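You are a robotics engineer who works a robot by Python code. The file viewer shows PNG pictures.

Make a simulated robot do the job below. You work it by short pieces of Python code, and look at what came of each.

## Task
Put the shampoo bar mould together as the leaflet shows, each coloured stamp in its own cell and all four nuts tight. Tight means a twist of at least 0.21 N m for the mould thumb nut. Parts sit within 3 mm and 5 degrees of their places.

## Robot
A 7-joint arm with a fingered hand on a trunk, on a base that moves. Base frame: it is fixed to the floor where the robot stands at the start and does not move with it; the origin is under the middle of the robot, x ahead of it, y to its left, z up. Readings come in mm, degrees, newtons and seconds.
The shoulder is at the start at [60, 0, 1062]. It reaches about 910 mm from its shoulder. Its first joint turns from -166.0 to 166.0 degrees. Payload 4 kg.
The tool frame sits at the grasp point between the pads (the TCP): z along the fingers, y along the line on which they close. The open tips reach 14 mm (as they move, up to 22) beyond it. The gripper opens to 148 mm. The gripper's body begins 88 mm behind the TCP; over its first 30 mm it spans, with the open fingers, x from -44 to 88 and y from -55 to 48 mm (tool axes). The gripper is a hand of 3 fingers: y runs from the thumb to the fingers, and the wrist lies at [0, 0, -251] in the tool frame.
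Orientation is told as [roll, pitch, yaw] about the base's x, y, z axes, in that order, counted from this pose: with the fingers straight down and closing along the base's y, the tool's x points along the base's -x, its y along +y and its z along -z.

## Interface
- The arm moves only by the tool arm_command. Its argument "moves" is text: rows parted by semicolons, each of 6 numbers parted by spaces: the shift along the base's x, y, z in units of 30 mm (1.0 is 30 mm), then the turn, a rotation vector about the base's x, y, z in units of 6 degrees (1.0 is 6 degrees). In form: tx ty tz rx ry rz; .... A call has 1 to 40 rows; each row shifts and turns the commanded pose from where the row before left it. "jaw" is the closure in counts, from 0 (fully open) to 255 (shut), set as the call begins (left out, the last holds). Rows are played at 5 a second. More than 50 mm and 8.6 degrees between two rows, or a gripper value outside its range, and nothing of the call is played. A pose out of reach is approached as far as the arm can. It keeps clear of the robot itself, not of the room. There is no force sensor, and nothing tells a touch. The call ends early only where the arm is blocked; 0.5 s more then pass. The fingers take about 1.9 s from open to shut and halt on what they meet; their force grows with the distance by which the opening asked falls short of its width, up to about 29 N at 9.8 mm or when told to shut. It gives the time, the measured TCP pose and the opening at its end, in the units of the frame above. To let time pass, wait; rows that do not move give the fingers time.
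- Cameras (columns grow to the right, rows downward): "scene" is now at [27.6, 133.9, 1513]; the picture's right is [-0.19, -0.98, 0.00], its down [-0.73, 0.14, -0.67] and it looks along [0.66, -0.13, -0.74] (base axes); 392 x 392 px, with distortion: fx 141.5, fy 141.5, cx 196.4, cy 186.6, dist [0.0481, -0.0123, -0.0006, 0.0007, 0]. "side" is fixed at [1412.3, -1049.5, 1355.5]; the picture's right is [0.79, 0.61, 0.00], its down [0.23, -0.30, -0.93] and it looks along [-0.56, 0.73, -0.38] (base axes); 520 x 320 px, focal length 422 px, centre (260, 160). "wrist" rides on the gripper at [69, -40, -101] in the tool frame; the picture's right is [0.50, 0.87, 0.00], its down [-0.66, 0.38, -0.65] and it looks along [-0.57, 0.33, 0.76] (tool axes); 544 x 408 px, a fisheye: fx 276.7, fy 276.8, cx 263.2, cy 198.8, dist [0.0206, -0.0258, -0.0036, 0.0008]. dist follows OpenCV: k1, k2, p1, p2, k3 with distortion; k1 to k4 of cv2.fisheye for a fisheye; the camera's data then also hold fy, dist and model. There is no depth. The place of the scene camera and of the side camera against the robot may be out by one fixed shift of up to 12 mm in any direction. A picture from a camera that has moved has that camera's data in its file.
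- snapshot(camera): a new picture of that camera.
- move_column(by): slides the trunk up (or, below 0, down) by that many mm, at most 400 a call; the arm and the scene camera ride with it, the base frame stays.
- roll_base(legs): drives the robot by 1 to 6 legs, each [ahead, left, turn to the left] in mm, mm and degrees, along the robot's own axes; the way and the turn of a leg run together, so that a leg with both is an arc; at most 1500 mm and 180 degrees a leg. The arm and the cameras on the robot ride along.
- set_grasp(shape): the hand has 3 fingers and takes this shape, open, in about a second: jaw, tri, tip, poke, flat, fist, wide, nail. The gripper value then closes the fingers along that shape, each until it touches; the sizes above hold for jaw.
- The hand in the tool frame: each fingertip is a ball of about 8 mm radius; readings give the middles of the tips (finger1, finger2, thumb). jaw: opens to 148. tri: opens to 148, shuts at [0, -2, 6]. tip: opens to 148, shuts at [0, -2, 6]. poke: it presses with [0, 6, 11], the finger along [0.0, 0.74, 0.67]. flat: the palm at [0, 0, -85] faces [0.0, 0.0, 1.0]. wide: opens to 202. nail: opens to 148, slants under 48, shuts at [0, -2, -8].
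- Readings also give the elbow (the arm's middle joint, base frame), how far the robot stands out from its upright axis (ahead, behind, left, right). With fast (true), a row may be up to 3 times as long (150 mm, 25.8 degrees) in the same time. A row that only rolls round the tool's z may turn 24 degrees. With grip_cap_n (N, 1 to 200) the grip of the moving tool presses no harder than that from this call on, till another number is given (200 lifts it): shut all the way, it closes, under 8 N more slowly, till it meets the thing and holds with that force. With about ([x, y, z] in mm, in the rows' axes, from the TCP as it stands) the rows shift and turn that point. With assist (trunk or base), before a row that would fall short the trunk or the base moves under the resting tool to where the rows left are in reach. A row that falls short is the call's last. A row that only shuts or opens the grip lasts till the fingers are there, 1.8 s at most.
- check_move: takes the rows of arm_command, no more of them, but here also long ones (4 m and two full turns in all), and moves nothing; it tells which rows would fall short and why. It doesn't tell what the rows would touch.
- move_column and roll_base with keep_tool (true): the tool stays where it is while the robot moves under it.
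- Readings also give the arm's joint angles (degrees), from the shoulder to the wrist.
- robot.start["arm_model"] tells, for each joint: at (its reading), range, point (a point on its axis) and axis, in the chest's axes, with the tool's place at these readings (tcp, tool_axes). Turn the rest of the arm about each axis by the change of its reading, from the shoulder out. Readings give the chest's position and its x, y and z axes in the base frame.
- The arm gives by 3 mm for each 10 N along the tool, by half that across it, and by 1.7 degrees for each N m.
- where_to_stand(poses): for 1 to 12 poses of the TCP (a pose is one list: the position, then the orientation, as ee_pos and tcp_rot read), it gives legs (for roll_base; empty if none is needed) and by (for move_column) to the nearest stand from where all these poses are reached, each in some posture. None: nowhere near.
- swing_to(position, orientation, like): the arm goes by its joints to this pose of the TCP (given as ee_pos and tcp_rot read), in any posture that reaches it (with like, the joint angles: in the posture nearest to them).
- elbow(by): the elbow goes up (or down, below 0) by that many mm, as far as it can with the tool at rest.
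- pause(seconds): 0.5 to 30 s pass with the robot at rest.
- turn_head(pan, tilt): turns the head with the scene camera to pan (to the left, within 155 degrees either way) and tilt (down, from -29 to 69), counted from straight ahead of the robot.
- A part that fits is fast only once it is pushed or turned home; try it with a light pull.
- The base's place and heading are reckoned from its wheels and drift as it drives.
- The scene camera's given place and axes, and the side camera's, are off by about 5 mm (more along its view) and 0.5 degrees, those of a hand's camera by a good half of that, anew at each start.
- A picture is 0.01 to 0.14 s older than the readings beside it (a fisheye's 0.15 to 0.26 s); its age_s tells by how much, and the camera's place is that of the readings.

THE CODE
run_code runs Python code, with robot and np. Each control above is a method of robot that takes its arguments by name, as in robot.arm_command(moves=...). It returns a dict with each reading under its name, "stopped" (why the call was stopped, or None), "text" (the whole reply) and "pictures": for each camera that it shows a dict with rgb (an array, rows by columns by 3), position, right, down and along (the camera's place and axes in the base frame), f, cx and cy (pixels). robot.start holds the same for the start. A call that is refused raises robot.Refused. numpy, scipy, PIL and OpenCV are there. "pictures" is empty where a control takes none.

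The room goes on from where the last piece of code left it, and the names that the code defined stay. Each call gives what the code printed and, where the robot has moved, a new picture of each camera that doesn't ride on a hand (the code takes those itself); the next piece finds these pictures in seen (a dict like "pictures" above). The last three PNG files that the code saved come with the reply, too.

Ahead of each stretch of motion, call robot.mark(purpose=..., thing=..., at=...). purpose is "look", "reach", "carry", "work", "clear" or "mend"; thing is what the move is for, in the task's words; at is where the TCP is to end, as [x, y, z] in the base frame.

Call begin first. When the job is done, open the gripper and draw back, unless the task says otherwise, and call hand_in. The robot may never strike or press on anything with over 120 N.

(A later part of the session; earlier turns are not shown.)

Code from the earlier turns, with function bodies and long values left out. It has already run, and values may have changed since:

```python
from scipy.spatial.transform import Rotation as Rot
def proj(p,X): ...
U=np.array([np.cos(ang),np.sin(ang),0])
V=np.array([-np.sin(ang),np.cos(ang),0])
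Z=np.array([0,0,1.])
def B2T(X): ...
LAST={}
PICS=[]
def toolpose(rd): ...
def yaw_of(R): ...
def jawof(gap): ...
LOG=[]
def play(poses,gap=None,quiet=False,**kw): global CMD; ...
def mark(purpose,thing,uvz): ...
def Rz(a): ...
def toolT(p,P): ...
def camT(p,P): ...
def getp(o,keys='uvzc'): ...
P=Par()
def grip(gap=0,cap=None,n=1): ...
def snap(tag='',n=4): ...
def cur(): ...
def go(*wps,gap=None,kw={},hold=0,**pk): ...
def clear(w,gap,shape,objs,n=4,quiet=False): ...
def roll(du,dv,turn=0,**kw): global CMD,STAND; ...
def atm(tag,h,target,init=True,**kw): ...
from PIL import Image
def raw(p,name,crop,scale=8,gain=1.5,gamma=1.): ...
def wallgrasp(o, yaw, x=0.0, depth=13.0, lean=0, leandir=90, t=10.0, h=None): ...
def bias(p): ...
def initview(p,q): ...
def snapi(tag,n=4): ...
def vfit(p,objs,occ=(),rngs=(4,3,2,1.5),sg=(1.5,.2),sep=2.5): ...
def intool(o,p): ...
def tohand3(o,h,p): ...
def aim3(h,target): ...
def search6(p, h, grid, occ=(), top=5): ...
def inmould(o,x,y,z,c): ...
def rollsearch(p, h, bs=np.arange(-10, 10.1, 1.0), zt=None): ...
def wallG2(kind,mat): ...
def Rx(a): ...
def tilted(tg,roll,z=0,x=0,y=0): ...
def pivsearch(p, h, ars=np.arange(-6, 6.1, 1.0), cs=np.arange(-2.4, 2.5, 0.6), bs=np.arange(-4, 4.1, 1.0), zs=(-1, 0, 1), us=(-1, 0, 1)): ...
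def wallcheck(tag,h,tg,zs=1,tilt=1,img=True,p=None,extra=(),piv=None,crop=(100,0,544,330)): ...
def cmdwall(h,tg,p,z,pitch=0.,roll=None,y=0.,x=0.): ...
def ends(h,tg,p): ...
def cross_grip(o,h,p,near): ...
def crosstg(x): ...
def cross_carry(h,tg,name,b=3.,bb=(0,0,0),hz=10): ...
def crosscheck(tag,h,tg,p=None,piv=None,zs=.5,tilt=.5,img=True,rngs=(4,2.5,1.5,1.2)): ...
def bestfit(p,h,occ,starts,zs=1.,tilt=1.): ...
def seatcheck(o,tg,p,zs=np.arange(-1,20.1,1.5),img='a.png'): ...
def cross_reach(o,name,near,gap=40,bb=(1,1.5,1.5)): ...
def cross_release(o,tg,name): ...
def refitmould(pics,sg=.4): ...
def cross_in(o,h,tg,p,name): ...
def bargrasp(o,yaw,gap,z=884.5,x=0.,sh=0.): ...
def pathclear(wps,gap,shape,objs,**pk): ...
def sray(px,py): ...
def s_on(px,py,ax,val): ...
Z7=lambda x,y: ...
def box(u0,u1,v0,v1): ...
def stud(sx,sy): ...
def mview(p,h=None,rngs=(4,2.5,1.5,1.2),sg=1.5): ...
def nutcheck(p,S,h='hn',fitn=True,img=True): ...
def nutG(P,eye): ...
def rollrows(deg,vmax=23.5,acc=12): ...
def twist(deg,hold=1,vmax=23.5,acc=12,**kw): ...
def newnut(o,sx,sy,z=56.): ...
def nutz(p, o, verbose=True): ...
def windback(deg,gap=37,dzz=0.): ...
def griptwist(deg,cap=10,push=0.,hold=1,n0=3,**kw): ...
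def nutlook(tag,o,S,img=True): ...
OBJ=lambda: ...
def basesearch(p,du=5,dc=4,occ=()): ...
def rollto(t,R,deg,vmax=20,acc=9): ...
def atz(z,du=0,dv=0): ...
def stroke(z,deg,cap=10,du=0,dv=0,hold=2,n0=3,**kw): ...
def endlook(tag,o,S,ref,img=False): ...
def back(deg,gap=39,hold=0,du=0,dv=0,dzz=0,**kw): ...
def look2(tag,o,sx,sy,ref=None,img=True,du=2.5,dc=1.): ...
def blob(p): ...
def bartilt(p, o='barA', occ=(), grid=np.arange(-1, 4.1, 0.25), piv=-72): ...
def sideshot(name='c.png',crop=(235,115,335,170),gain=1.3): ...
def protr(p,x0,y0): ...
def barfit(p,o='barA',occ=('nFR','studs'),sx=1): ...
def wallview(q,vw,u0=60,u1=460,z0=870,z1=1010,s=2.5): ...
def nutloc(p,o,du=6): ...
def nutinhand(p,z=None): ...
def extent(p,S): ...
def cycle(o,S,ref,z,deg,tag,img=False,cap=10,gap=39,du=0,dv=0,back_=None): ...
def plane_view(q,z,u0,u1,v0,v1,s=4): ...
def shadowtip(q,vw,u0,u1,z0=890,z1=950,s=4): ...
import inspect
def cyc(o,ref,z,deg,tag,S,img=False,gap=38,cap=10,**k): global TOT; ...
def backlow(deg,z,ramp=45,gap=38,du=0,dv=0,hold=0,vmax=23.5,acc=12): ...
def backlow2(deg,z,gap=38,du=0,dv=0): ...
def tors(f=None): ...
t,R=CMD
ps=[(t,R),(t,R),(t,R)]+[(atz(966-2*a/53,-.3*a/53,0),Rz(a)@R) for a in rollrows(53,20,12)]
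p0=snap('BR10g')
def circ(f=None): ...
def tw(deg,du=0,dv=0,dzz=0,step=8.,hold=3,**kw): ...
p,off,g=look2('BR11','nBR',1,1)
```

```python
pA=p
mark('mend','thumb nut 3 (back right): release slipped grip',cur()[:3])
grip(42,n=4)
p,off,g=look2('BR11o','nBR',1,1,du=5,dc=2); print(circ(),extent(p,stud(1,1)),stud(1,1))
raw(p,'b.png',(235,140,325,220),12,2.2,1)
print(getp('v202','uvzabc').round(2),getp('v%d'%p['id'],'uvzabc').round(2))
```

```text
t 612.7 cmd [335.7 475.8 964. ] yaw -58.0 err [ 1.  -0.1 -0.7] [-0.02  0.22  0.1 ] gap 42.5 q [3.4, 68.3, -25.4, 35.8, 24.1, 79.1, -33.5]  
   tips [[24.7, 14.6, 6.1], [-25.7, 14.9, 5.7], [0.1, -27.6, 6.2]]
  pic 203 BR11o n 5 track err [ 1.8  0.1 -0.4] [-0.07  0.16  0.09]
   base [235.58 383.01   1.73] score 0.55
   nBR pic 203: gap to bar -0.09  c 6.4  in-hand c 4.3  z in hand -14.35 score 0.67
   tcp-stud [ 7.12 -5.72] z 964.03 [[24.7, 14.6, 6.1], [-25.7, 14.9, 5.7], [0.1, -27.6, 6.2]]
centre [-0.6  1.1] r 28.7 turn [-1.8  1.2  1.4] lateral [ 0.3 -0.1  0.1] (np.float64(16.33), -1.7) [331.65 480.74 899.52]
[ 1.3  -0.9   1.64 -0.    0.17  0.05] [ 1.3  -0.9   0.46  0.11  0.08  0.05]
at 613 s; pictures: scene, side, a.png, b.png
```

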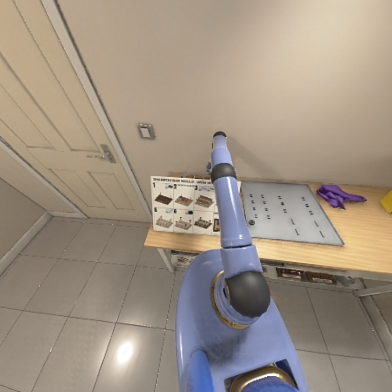

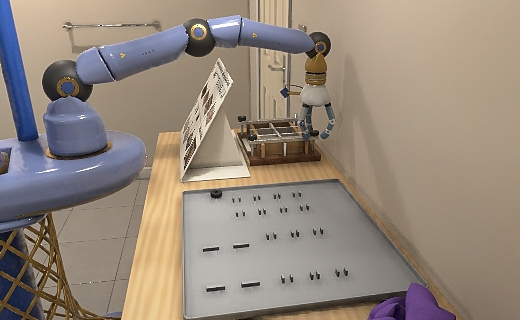

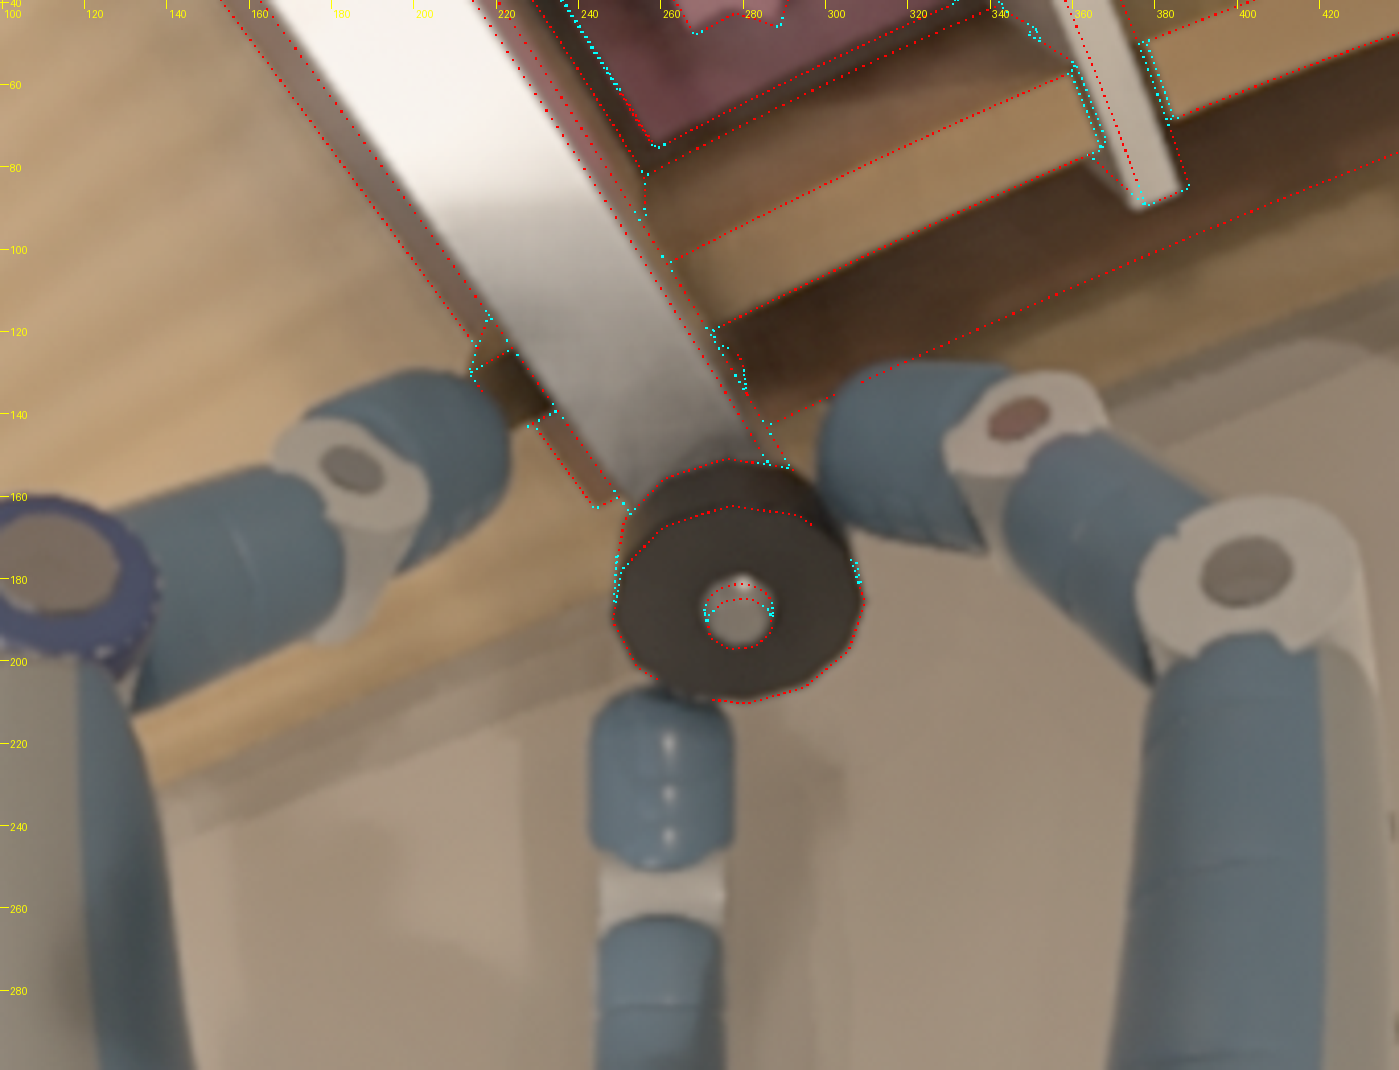

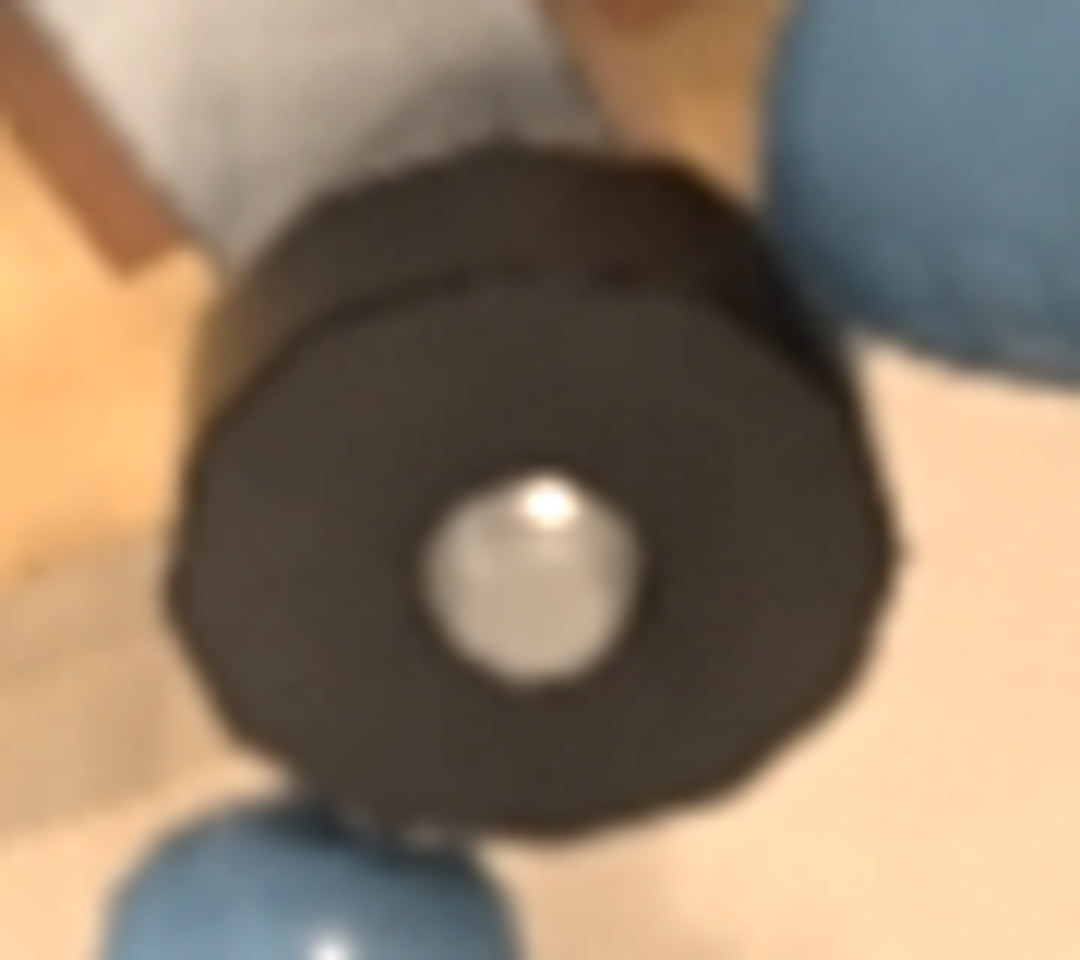

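```python
u,v,z,R=cur(); w=(329.3,481.3,964.3,R)
clear(w,42,'jaw',[])
mark('mend','thumb nut 3 (back right): regrip',w[:3])
go(w,hold=1,vmax=6,acc=4)
grip(22,14,n=3)
p,off,g=look2('BR12g','nBR',1,1); print(circ(),extent(p,stud(1,1)),stud(1,1))
raw(p,'b.png',(215,140,305,220),12,2.2,1)
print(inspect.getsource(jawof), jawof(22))
```

```text
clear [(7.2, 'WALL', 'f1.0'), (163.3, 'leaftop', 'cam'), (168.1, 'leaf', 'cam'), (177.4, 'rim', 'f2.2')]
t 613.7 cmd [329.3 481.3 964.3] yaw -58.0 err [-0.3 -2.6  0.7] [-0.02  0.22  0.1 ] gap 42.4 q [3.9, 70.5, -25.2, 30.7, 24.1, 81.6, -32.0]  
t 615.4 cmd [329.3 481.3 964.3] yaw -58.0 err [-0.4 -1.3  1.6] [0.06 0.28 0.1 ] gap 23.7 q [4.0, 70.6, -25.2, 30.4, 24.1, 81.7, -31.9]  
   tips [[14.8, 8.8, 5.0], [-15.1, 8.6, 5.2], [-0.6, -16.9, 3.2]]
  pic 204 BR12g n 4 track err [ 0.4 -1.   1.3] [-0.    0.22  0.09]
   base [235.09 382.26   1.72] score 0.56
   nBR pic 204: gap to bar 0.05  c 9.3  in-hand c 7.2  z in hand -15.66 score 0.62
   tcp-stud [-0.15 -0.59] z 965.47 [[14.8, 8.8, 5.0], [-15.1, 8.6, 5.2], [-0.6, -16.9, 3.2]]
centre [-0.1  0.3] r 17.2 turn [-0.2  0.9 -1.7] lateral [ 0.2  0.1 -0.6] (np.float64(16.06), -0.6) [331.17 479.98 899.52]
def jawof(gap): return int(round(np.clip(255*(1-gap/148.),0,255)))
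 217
at 615 s; pictures: scene, side, a.png, b.png
```

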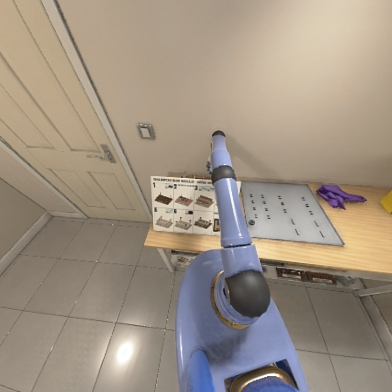

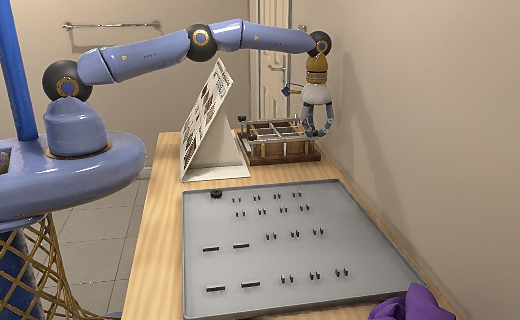

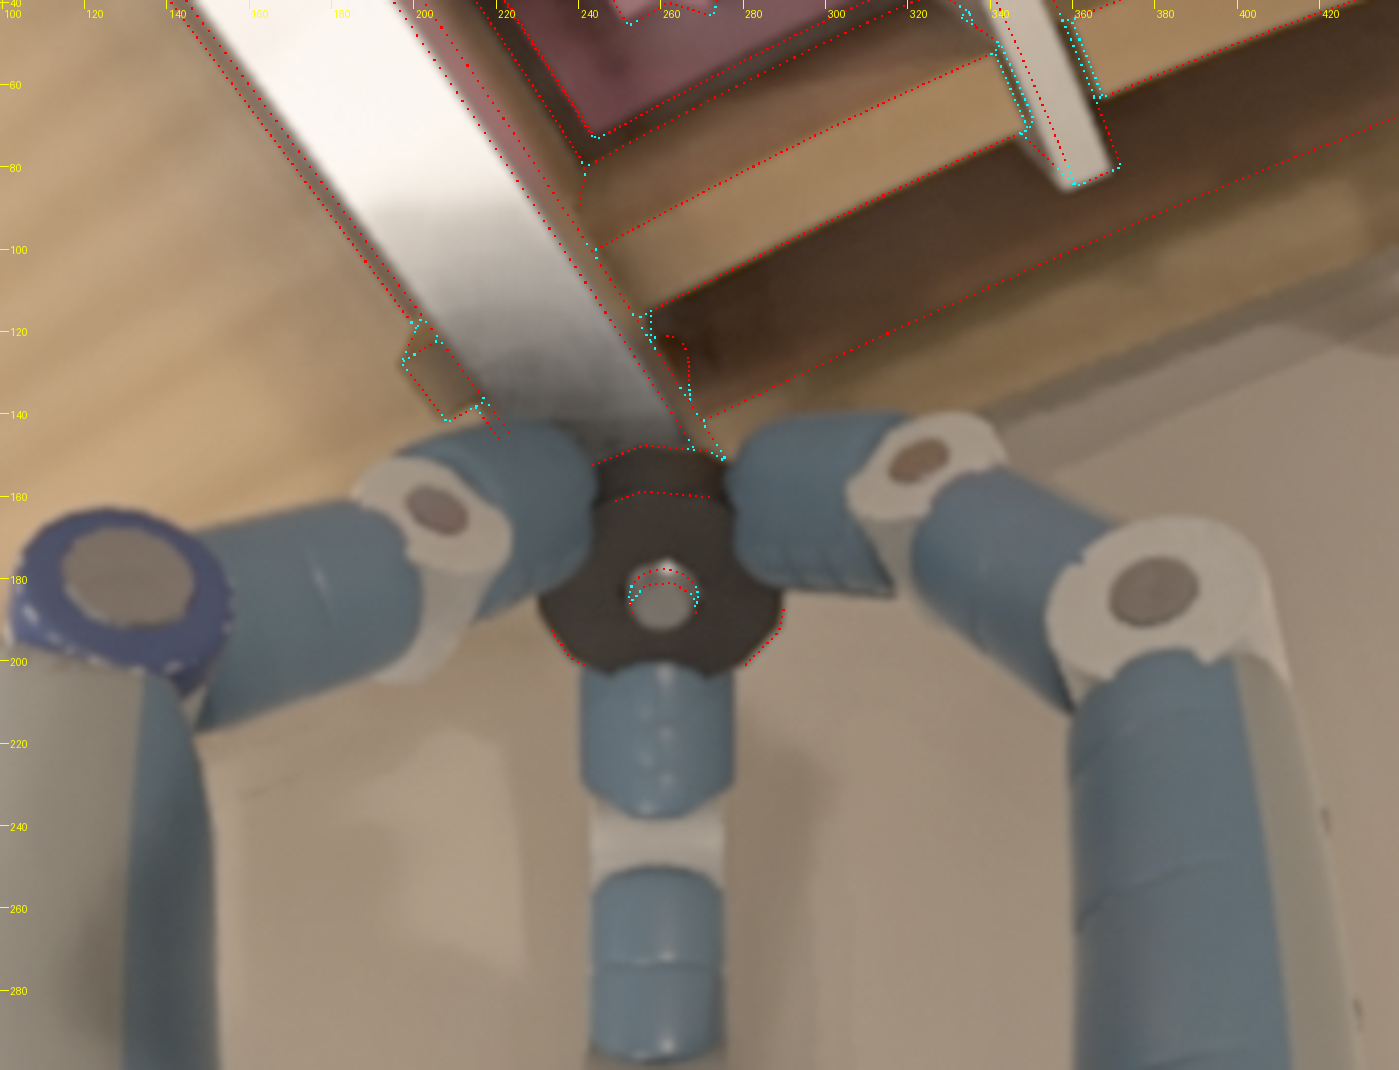

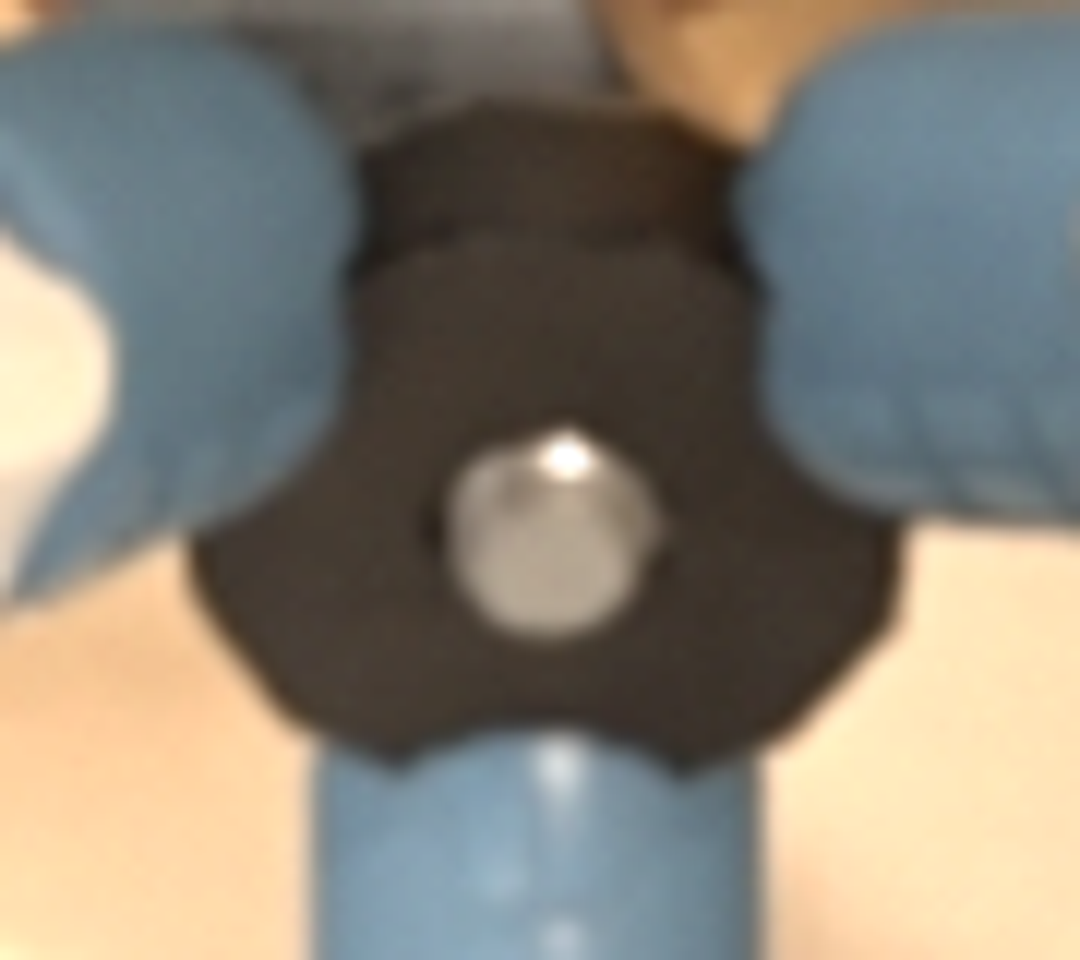

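```python
e_=np.radians([30,150,-90])
for i,(c,r) in enumerate(LOG):
    if r['t']<380: continue
    f=np.array(r['fingertips']); rad=f[:,0]*np.cos(e_)+f[:,1]*np.sin(e_); lat=-f[:,0]*np.sin(e_)+f[:,1]*np.cos(e_)
    if rad.max()>40: continue
    e=B2T(r['ee_pos'])-B2T(c[0]); er=np.degrees(Rot.from_matrix(toolpose(r)[1]@c[1].T).as_rotvec())
    print(i,'t%.0f'%r['t'],B2T(c[0]).round(1),'y%.0f'%yaw_of(c[1]),'e',e.round(1),'%.1f'%er[2],'g',r['finger_gap'],'rad',rad.round(1),'lat',lat.round(1),'z',f[:,2])
```

```text
[ 1.   0.2 -1.5] -0.1 g 24.7 rad [19.1 20.6 19.7] lat [0.4 1.5 0.6] z [5.4 6.3 6.3]
184 t426 [352.  309.1 967.5] y-68 e [ 0.5 -0.3 -0.2] 0.1 g 40.2 rad [26.6 27.2 27.9] lat [0.1 0.  0.1] z [5.9 6.3 6.1]
185 t430 [352.  309.1 967. ] y80 e [-0.8 -0.8 -0.6] -0.1 g 25.6 rad [22.5 14.5 20.6] lat [ 4.1 -0.7 -0.4] z [6.5 4.2 6.9]
186 t435 [357.3 309.9 968. ] y-68 e [0.  0.1 0.5] -0.2 g 41.4 rad [28.2 29.  28.9] lat [ 1.1  0.5 -0.2] z [6.1 6.1 6.3]
187 t438 [357.3 310.5 968.2] y-168 e [-0.1  0.1 -0.2] -0.1 g 26.6 rad [19.4 20.7 19.5] lat [-0.1 -1.2 -0.3] z [5.1 4.6 4.9]
188 t440 [357.3 310.5 968.2] y136 e [ 0.5  0.1 -0.6] 0.3 g 26.7 rad [19.4 20.7 19.5] lat [-0.8 -1.2 -0.3] z [5.5 4.6 4.9]
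189 t442 [357.3 310.5 968.2] y80 e [ 2.6 -2.1  0.2] 0.1 g 27.3 rad [18.1 20.5 19.5] lat [-2.6 -2.3 -0.3] z [4.6 4.7 4.9]
190 t445 [357.3 310.5 968.2] y-95 e [ 2.6 -0.7  0.3] 0.5 g 26.7 rad [22.7 17.5 21.2] lat [ 0.1 -0.3 -0.1] z [5.7 4.8 5. ]
191 t447 [357.3 310.5 968.2] y-95 e [ 1.2 -0.8 -1.2] 0.1 g 42.3 rad [28.8 28.6 28.2] lat [-0.5  0.1 -0.1] z [5.7 5.7 6.2]
192 t449 [357.1 419.3 976. ] y-150 e [-0.6 -1.3 -2.3] -0.2 g 42.3 rad [28.8 28.6 28.2] lat [-0.5  0.1 -0.1] z [5.7 5.7 6.2]
193 t451 [357.1 419.3 964. ] y-150 e [-0.3  0.9  9. ] -0.1 g 43.3 rad [27.  28.6 28.2] lat [-0.8  0.1 -0.1] z [4.6 5.7 6.2]
194 t453 [354.7 422.3 968.5] y-150 e [ 0.2 -0.8  1. ] -0.1 g 43.0 rad [34.6 28.6 28.2] lat [-0.3  0.1 -0.1] z [7.7 5.7 6.2]
195 t457 [705.3 421.1 922. ] y-120 e [ 0.2 -1.9  1.6] 0.2 g 39.9 rad [27.7 28.  28. ] lat [ 0.  0. -0.] z [6.7 6.5 5.4]
196 t458 [704.6 421.3 898.9] y-120 e [ 0.3 -1.4  1.7] 0.2 g 39.9 rad [27.7 28.  28. ] lat [ 0.  0. -0.] z [6.7 6.5 5.4]
197 t459 [704.6 421.3 898.9] y-120 e [ 0.4 -1.3  1.9] 0.2 g 25.1 rad [21.1 19.6 19.9] lat [-0.5 -0.3  0.3] z [6.2 6.1 5.9]
198 t461 [700.6 418.3 918.9] y-120 e [ 0.6 -0.9  1. ] 0.2 g 25.3 rad [21.1 19.6 19.9] lat [-0.5 -0.3  0.3] z [6.2 6.1 5.9]
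199 t465 [161.  308.6 990. ] y-78 e [-0.9 -0.1  0.1] -0.2 g 25.3 rad [21.1 19.6 19. ] lat [-0.5 -0.3 -0. ] z [6.2 6.1 5.9]
200 t467 [161.6 308.  978.5] y-78 e [-0.3 -0.9  1.2] -0.2 g 25.6 rad [21.1 19.6 19. ] lat [-0.5 -0.3 -0. ] z [6.2 6.1 5.9]
201 t468 [161.4 308.1 971.2] y-78 e [ 0.7 -0.6  1.6] -0.2 g 25.7 rad [21.1 19.6 19.1] lat [-0.5 -0.3 -0.5] z [6.2 6.1 5.3]
202 t471 [161.4 308.1 971.2] y102 e [-1.2  0.4 -0.3] -0.3 g 26.2 rad [21.1 19.1 19.6] lat [-0.5  1.3 -0.3] z [6.2 5.1 6.2]
203 t474 [161.4 308.1 971.2] y-68 e [0.5 0.3 1.4] -0.0 g 39.4 rad [26.7 26.6 27.9] lat [-1.  1. -0.] z [6.7 5.7 5.8]
204 t478 [161.4 308.1 970.2] y102 e [-0.5  0.3 -0.2] -0.1 g 26.8 rad [19.  20.4 20.6] lat [-0.   0.9 -0.2] z [6.7 6.3 4.4]
205 t481 [161.4 308.1 970.2] y-68 e [-0.8 -1.6  0.8] -0.1 g 38.1 rad [27.8 27.  27.2] lat [-0.2  1.   0.2] z [5.8 5.3 6. ]
206 t486 [161.4 308.1 969.6] y102 e [ 0.6  0.6 -0.1] -0.3 g 25.3 rad [18.8 21.2 18.6] lat [-1.   1.4  0.5] z [5.8 6.6 6. ]
207 t489 [160.3 307.5 969.6] y-68 e [-0.7 -0.6  0.3] 0.1 g 38.1 rad [27.8 26.8 27.6] lat [-0.8 -0.2 -0.3] z [5.4 6.5 6. ]
208 t493 [160.3 307.5 969.2] y102 e [ 2.2 -0.1  0.3] -0.5 g 24.4 rad [19.1 20.4 19.8] lat [-0.7 -0.2 -0.4] z [5.6 5.9 5.6]
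209 t497 [160.3 307.5 969.2] y-68 e [ 0.8 -1.9  0.2] 0.4 g 38.3 rad [28.  27.8 27.6] lat [ 0.1 -0.3  0.3] z [6.  5.7 6.1]
210 t501 [160.3 307.5 968.8] y102 e [ 1.5  0.3 -0.2] -0.6 g 24.7 rad [20.3 19.7 19.7] lat [-0.5  1.3  0.1] z [4.7 6.3 5.3]
211 t505 [160.  307.5 968.8] y-68 e [-0.4 -1.8  1.5] 0.2 g 40.3 rad [27.6 27.7 28. ] lat [ 0.1 -0.2  0.6] z [5.7 6.3 5.3]
212 t509 [160.  307.5 968.7] y102 e [ 1.4 -0.5  1.3] -0.3 g 26.9 rad [19.9 20.3 21.6] lat [-1.1 -1.1  0.1] z [7.1 5.7 5.2]
213 t513 [160.  307.5 968.7] y-68 e [ 1.4 -1.6  1.6] 0.4 g 40.4 rad [28.  27.1 27.1] lat [-0.1 -0.6 -0.5] z [5.6 6.6 5.2]
214 t517 [160.  307.5 968.7] y102 e [ 1.7 -1.   0.5] -0.5 g 27.0 rad [18.8 21.3 20.5] lat [-1.5 -0.1 -0.6] z [5.  5.8 4.8]
215 t519 [139.5 289.  967.9] y102 e [4.3 2.  0.9] -0.6 g 27.1 rad [18.8 18.2 21.6] lat [-1.5  1.9  0.1] z [5.  4.8 5.2]
216 t521 [133.5 282.4 967.9] y102 e [3.3 1.9 0.8] -0.6 g 26.9 rad [19.9 17.7 21.6] lat [-1.7  1.   0.1] z [5.8 5.7 5.2]
217 t522 [136.  285.6 968.4] y102 e [-0.2 -1.4  0.4] -0.3 g 41.7 rad [26.9 24.8 27.8] lat [-0.2  0.1 -0.2] z [5.3 5.4 5. ]
218 t527 [551.8 434.7 922. ] y-120 e [ 2.7 -1.2  1. ] -0.2 g 39.7 rad [27.8 28.2 28. ] lat [-0.8 -0.1 -0.5] z [5.9 5.5 5.8]
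219 t528 [552.6 434.  898.4] y-120 e [ 0.5 -1.9  1.2] -0.2 g 39.6 rad [27.8 28.2 28. ] lat [-0.8 -0.1 -0.5] z [5.9 5.5 5.8]
220 t529 [552.6 434.  898.4] y-120 e [ 0.5 -1.9  0.9] -0.2 g 24.6 rad [19.6 21.1 20.1] lat [ 0.3  0.9 -0.4] z [5.9 5.6 5.7]
221 t534 [335.3 476.7 988.6] y5 e [1.6 1.6 1.8] -0.2 g 26.8 rad [20.  20.6 19.6] lat [-0.6  0.1 -0.2] z [5.  5.7 4.9]
222 t536 [333.3 475.2 983.1] y5 e [-0.5 -0.1  0.3] -0.2 g 26.8 rad [20.  20.6 19.6] lat [-0.6  0.1 -0.2] z [5.  5.7 4.9]
223 t537 [333.2 475.3 976.1] y5 e [1.3 0.5 0.1] -0.2 g 26.8 rad [20.  20.6 19.6] lat [-0.6  0.1 -0.2] z [5.  5.7 4.9]
224 t538 [333.4 474.8 969.3] y5 e [ 1.  -0.9  1.2] -0.2 g 27.4 rad [20.  20.6 19.6] lat [-0.6  0.1 -0.2] z [5.  5.7 4.9]
225 t540 [333.4 474.8 969.3] y-145 e [ 0.4 -0.8  0.5] 0.1 g 27.0 rad [20.7 20.8 19. ] lat [-0.3 -1.  -0.2] z [6.2 5.2 5.3]
226 t544 [333.8 474.8 969.3] y60 e [ 1.6 -0.4 -0.9] 0.1 g 37.1 rad [26.7 26.2 27.3] lat [1.3 0.4 0.3] z [6.1 5.7 6.2]
227 t548 [333.8 474.8 969.8] y-145 e [ 0.7  0.6 -1.4] -0.3 g 24.1 rad [18.8 19.4 19.6] lat [-1.3 -0.2 -0.2] z [5.6 6.1 6.3]
228 t552 [333.8 474.8 969.8] y60 e [ 0.7 -0.2 -0.6] -0.0 g 37.6 rad [26.6 27.  27.1] lat [ 1.4 -1.  -0. ] z [5.5 6.  5.9]
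229 t556 [333.8 474.8 969.6] y-145 e [ 1.1 -0.6 -0.3] 0.0 g 24.8 rad [20.3 19.9 20. ] lat [-1.3 -2.3  0.4] z [5.7 6.1 6.2]
230 t560 [333.8 474.8 969.6] y60 e [-0.8 -1.3  0.5] 0.2 g 35.4 rad [26.3 26.5 26.2] lat [-0.5 -0.4  0.2] z [6.8 6.6 4.8]
231 t564 [333.8 474.8 969.5] y-145 e [ 0.9  0.  -0.3] -0.0 g 25.5 rad [19.6 19.4 21.2] lat [-1.2 -0.1  0.1] z [6.3 6.6 5.3]
232 t568 [333.8 474.8 969.5] y60 e [ 0.9 -0.6  0. ] 0.1 g 38.4 rad [27.9 26.1 27.3] lat [-1.3 -0.5  0.2] z [5.8 5.5 6.5]
233 t572 [333.8 474.8 969.5] y-145 e [-0.2 -0.2 -0.2] -0.2 g 24.3 rad [19.4 20.1 20.7] lat [1.  0.3 0.3] z [5.8 5.7 6.2]
234 t576 [333.8 474.8 969.5] y60 e [ 0.1 -2.   0.4] 0.1 g 36.8 rad [26.1 26.  27.1] lat [-0.4  0.2  0.9] z [5.9 5.7 6.5]
235 t580 [333.8 474.8 969.5] y-145 e [-1.2  0.1 -1.4] 0.1 g 24.4 rad [20.  19.8 20.3] lat [-0.2 -0.9  0.4] z [6.2 5.  5.2]
236 t584 [333.8 474.8 969.5] y60 e [-1.  -0.9 -0.8] 0.2 g 37.3 rad [27.3 27.  27.5] lat [-0.3 -0.1  0.4] z [6.  5.6 6.2]
237 t588 [333.8 474.8 969.4] y-145 e [ 0.4 -0.1 -1.6] 0.1 g 24.9 rad [20.  20.6 20.1] lat [0.2 0.3 0.5] z [6.5 4.9 5.6]
238 t592 [333.8 474.8 966.9] y-2 e [ 1.2  0.4 -0.6] 0.3 g 36.5 rad [26.3 26.2 26.9] lat [ 0.8  0.9 -0.1] z [6.  6.  5.8]
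239 t595 [333.8 474.8 966.9] y-58 e [ 1.4  0.2 -0.8] -0.0 g 25.2 rad [17.4 19.1 17.4] lat [0.6 0.4 0.2] z [4.2 3.3 5.2]
240 t598 [334.5 475.5 966. ] y-2 e [0.2 0.8 1.2] 0.1 g 36.3 rad [26.7 27.1 26.4] lat [ 0.5 -0.6 -0.1] z [6.2 6.2 5.1]
241 t601 [334.5 475.5 966. ] y-58 e [ 1.9 -1.2  0.8] 0.2 g 19.8 rad [18.6 16.2 14.8] lat [-0.8 -0.9 -0.4] z [3.8 5.2 5.1]
242 t604 [334.2 475.5 964. ] y-5 e [-0.1 -1.9 -1.8] -0.1 g 38.0 rad [27.1 26.1 25.9] lat [0.2 0.8 0.3] z [6.1 6.6 6.2]
243 t606 [334.2 475.5 964. ] y-5 e [-0.1 -0.1  1.7] -0.1 g 16.8 rad [18.3 17.2 16.2] lat [-0.1 -0.1  0.2] z [5.2 6.8 6.6]
244 t608 [334.2 475.5 964. ] y-35 e [ 2.  -0.4  1. ] 0.0 g 16.9 rad [18.9 15.3 14.9] lat [-2.1 -4.3  0.5] z [5.2 6.8 6.1]
245 t610 [335.7 475.8 964. ] y-58 e [ 3.2 -2.2  0.8] -0.2 g 15.7 rad [21.   5.3  9. ] lat [-4.3  7.4  0.2] z [6.1 0.9 3.6]
246 t613 [335.7 475.8 964. ] y-58 e [ 1.  -0.1 -0.7] 0.1 g 42.5 rad [28.7 29.7 27.6] lat [ 0.3 -0.1  0.1] z [6.1 5.7 6.2]
247 t614 [329.3 481.3 964.3] y-58 e [-0.3 -2.6  0.7] 0.1 g 42.4 rad [28.7 29.7 27.6] lat [ 0.3 -0.1  0.1] z [6.1 5.7 6.2]
248 t615 [329.3 481.3 964.3] y-58 e [-0.4 -1.3  1.6] 0.1 g 23.7 rad [17.2 17.4 16.9] lat [ 0.2  0.1 -0.6] z [5.  5.2 3.2]
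at 615 s; pictures: none, as the robot has not moved
```

```python
u,v,z,R=cur(); w=(u+5.6,v-8.8,z,R)
mark('mend','mould: draw back from the wall',w[:3])
go(w,hold=3,vmax=4,acc=2.5)
p,off,g=look2('BR12d','nBR',1,1,du=10,dc=2.5); print(circ(),LAST['fingertips'],stud(1,1),stud(-1,1),stud(1,-1),stud(-1,-1))
raw(p,'b.png',(215,140,305,220),12,2.2,1)
```

```text
t 617.3 cmd [334.9 472.5 964.3] yaw -58.0 err [-0.9 -0.4  0.6] [-0.02  0.22  0.1 ] gap 21.5 q [2.6, 66.7, -25.3, 39.0, 23.9, 77.6, -33.9]  
  pic 205 BR12d n 5 track err [-0.  -0.6  0.6] [-0.04  0.24  0.06]
   base [234.28 383.21   1.63] score 0.58
   nBR pic 205: gap to bar -0.11  c 12.6  in-hand c 10.5  z in hand -14.58 score 0.71
   tcp-stud [ 5.65 -9.74] z 964.24 [[17.2, 10.0, 6.6], [-18.5, 10.9, 6.7], [0.8, -18.9, 5.5]]
centre [-0.9  1.2] r 20.1 turn [-3.9  1.1  4.8] lateral [ 0.1 -0.2  0.8] [[17.2, 10.0, 6.6], [-18.5, 10.9, 6.7], [0.8, -18.9, 5.5]] [330.51 480.78 899.52] [132.65 475.15 899.52] [335.91 291.28 899.52] [138.05 285.65 899.52]
at 617 s; pictures: scene, side, a.png, b.png
```

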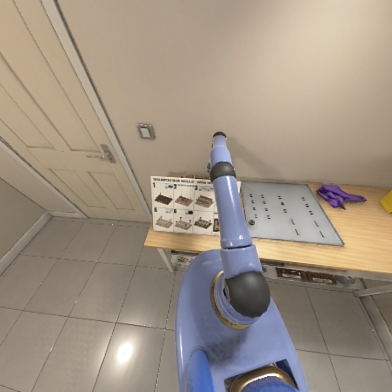

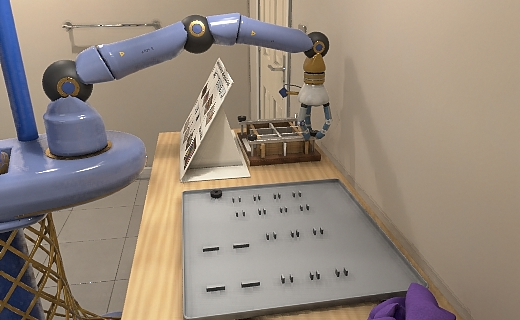

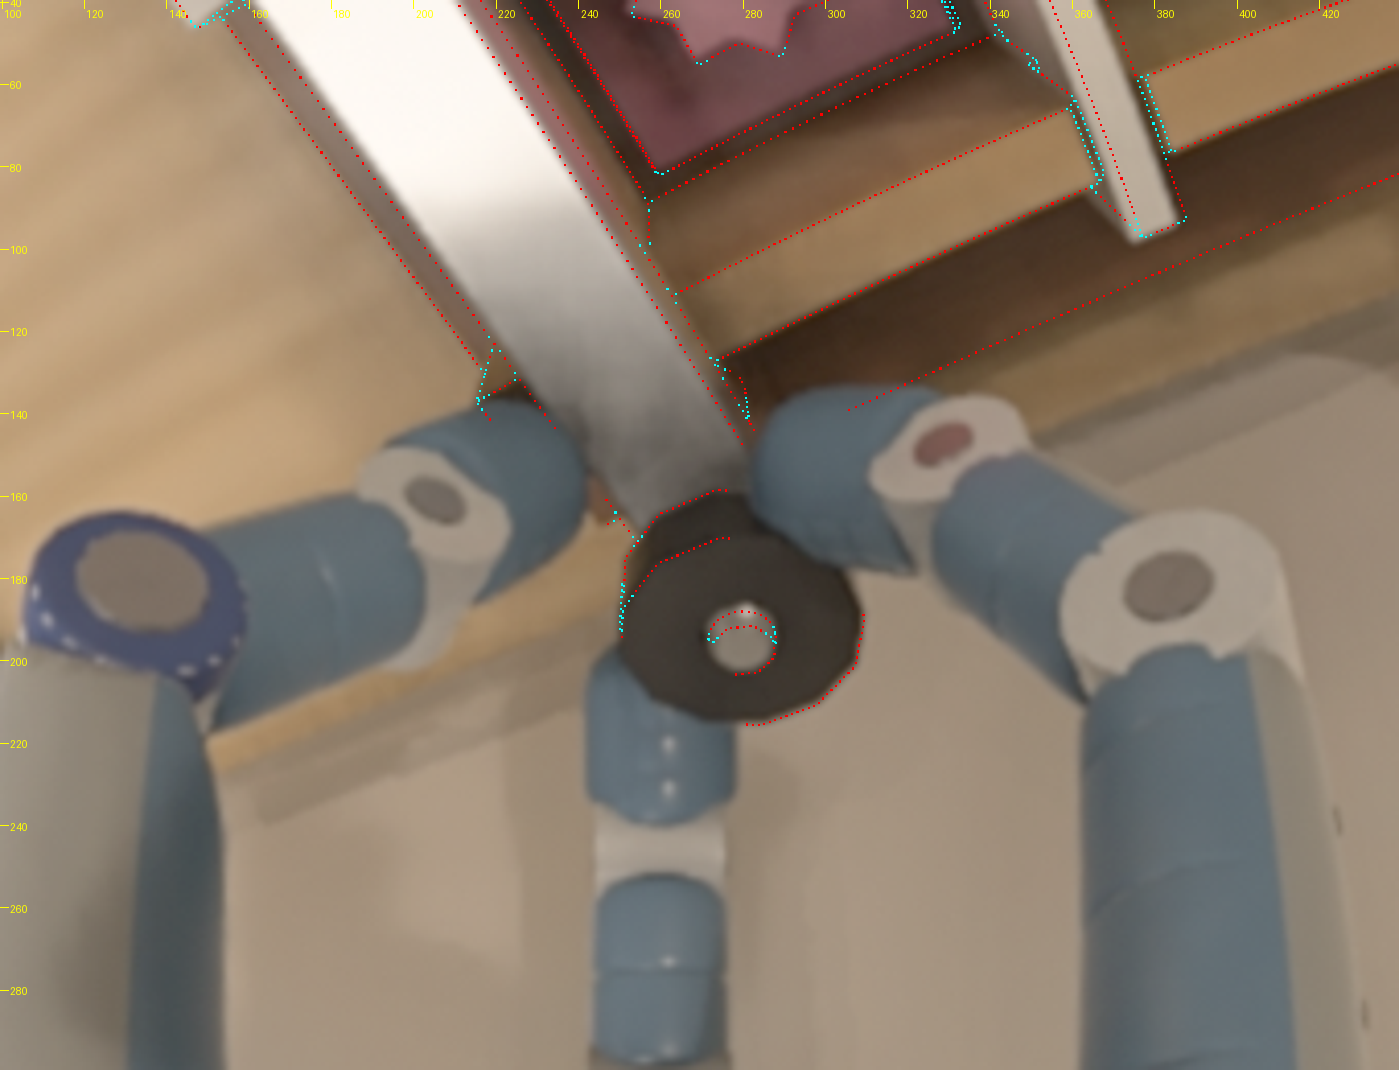

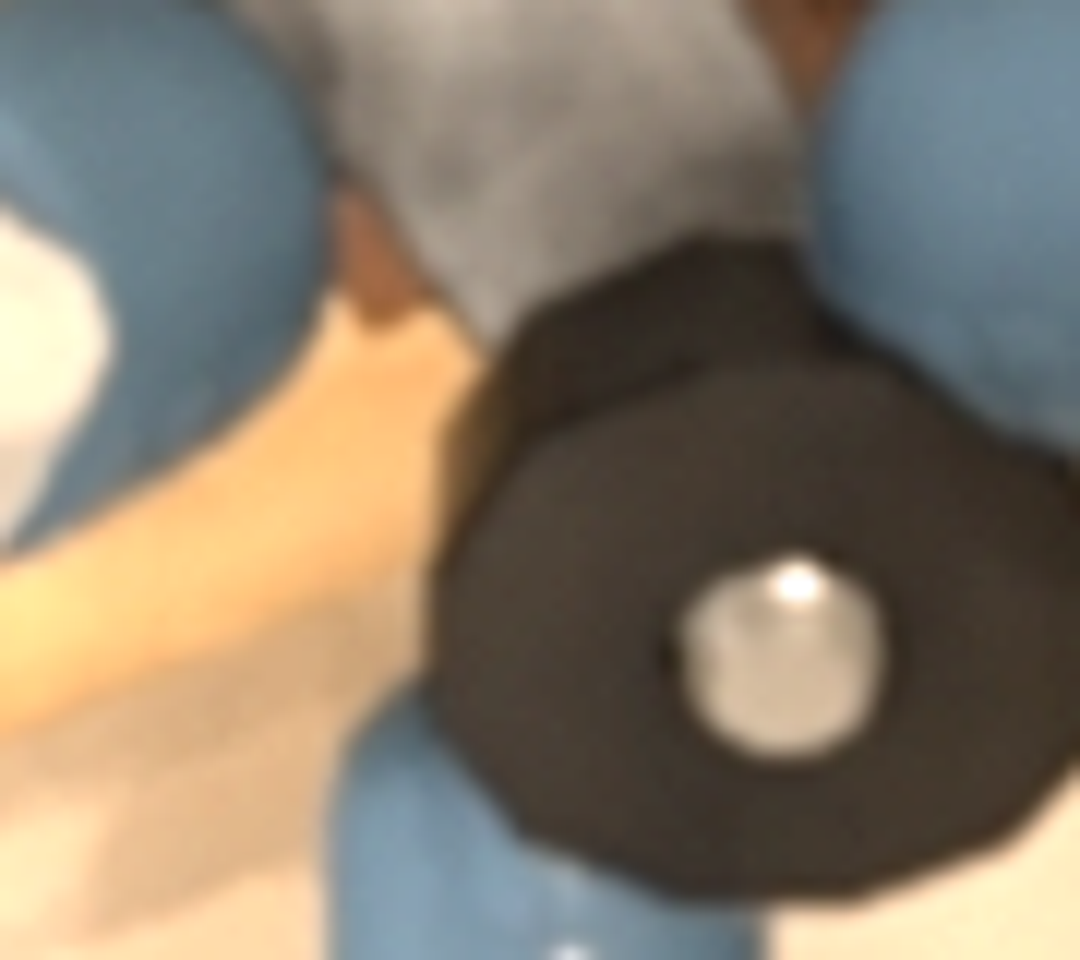

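```python
from PIL import ImageDraw
def tipshow(ids,name='a.png',box=(215,125,335,235),s=6,gain=2.0):
    W=(box[2]-box[0])*s; H=(box[3]-box[1])*s; out=Image.new('RGB',(W*2,H*((len(ids)+1)//2)))
    for j,i in enumerate(ids):
        p=PICS[i]; im=Image.fromarray(np.clip(p['rgb'][box[1]:box[3],box[0]:box[2]].astype(float)*gain,0,255).astype(np.uint8)).resize((W,H),Image.BICUBIC); d=ImageDraw.Draw(im)
        t,R=toolT(p,P); cam=camT(p,P); eye=cam[0] if not isinstance(cam,dict) else cam['position']
        for f in p['rdfull']['fingertips']:
            c=t+R@np.array(f); a=c-eye; a/=np.linalg.norm(a); b=np.cross(a,[0,0,1.]); b/=np.linalg.norm(b); e=np.cross(a,b)
            uv=proj(cam,np.array([c+8*(np.cos(x)*b+np.sin(x)*e) for x in np.linspace(0,6.28,50)]+[c]))
            for x,y in uv: X,Y=(x+.5-box[0])*s,(y+.5-box[1])*s; d.ellipse([X-1,Y-1,X+1,Y+1],fill=(255,0,0))
        d.text((4,4),'%d %s'%(i,p['rdfull']['fingertips']),fill=(255,255,0)); out.paste(im,((j%2)*W,(j//2)*H))
    out.save(name)
print(type(camT(p,P)))
tipshow([205,204,199,190])
```

```text
<class 'dict'>
at 617 s; pictures: a.png
```

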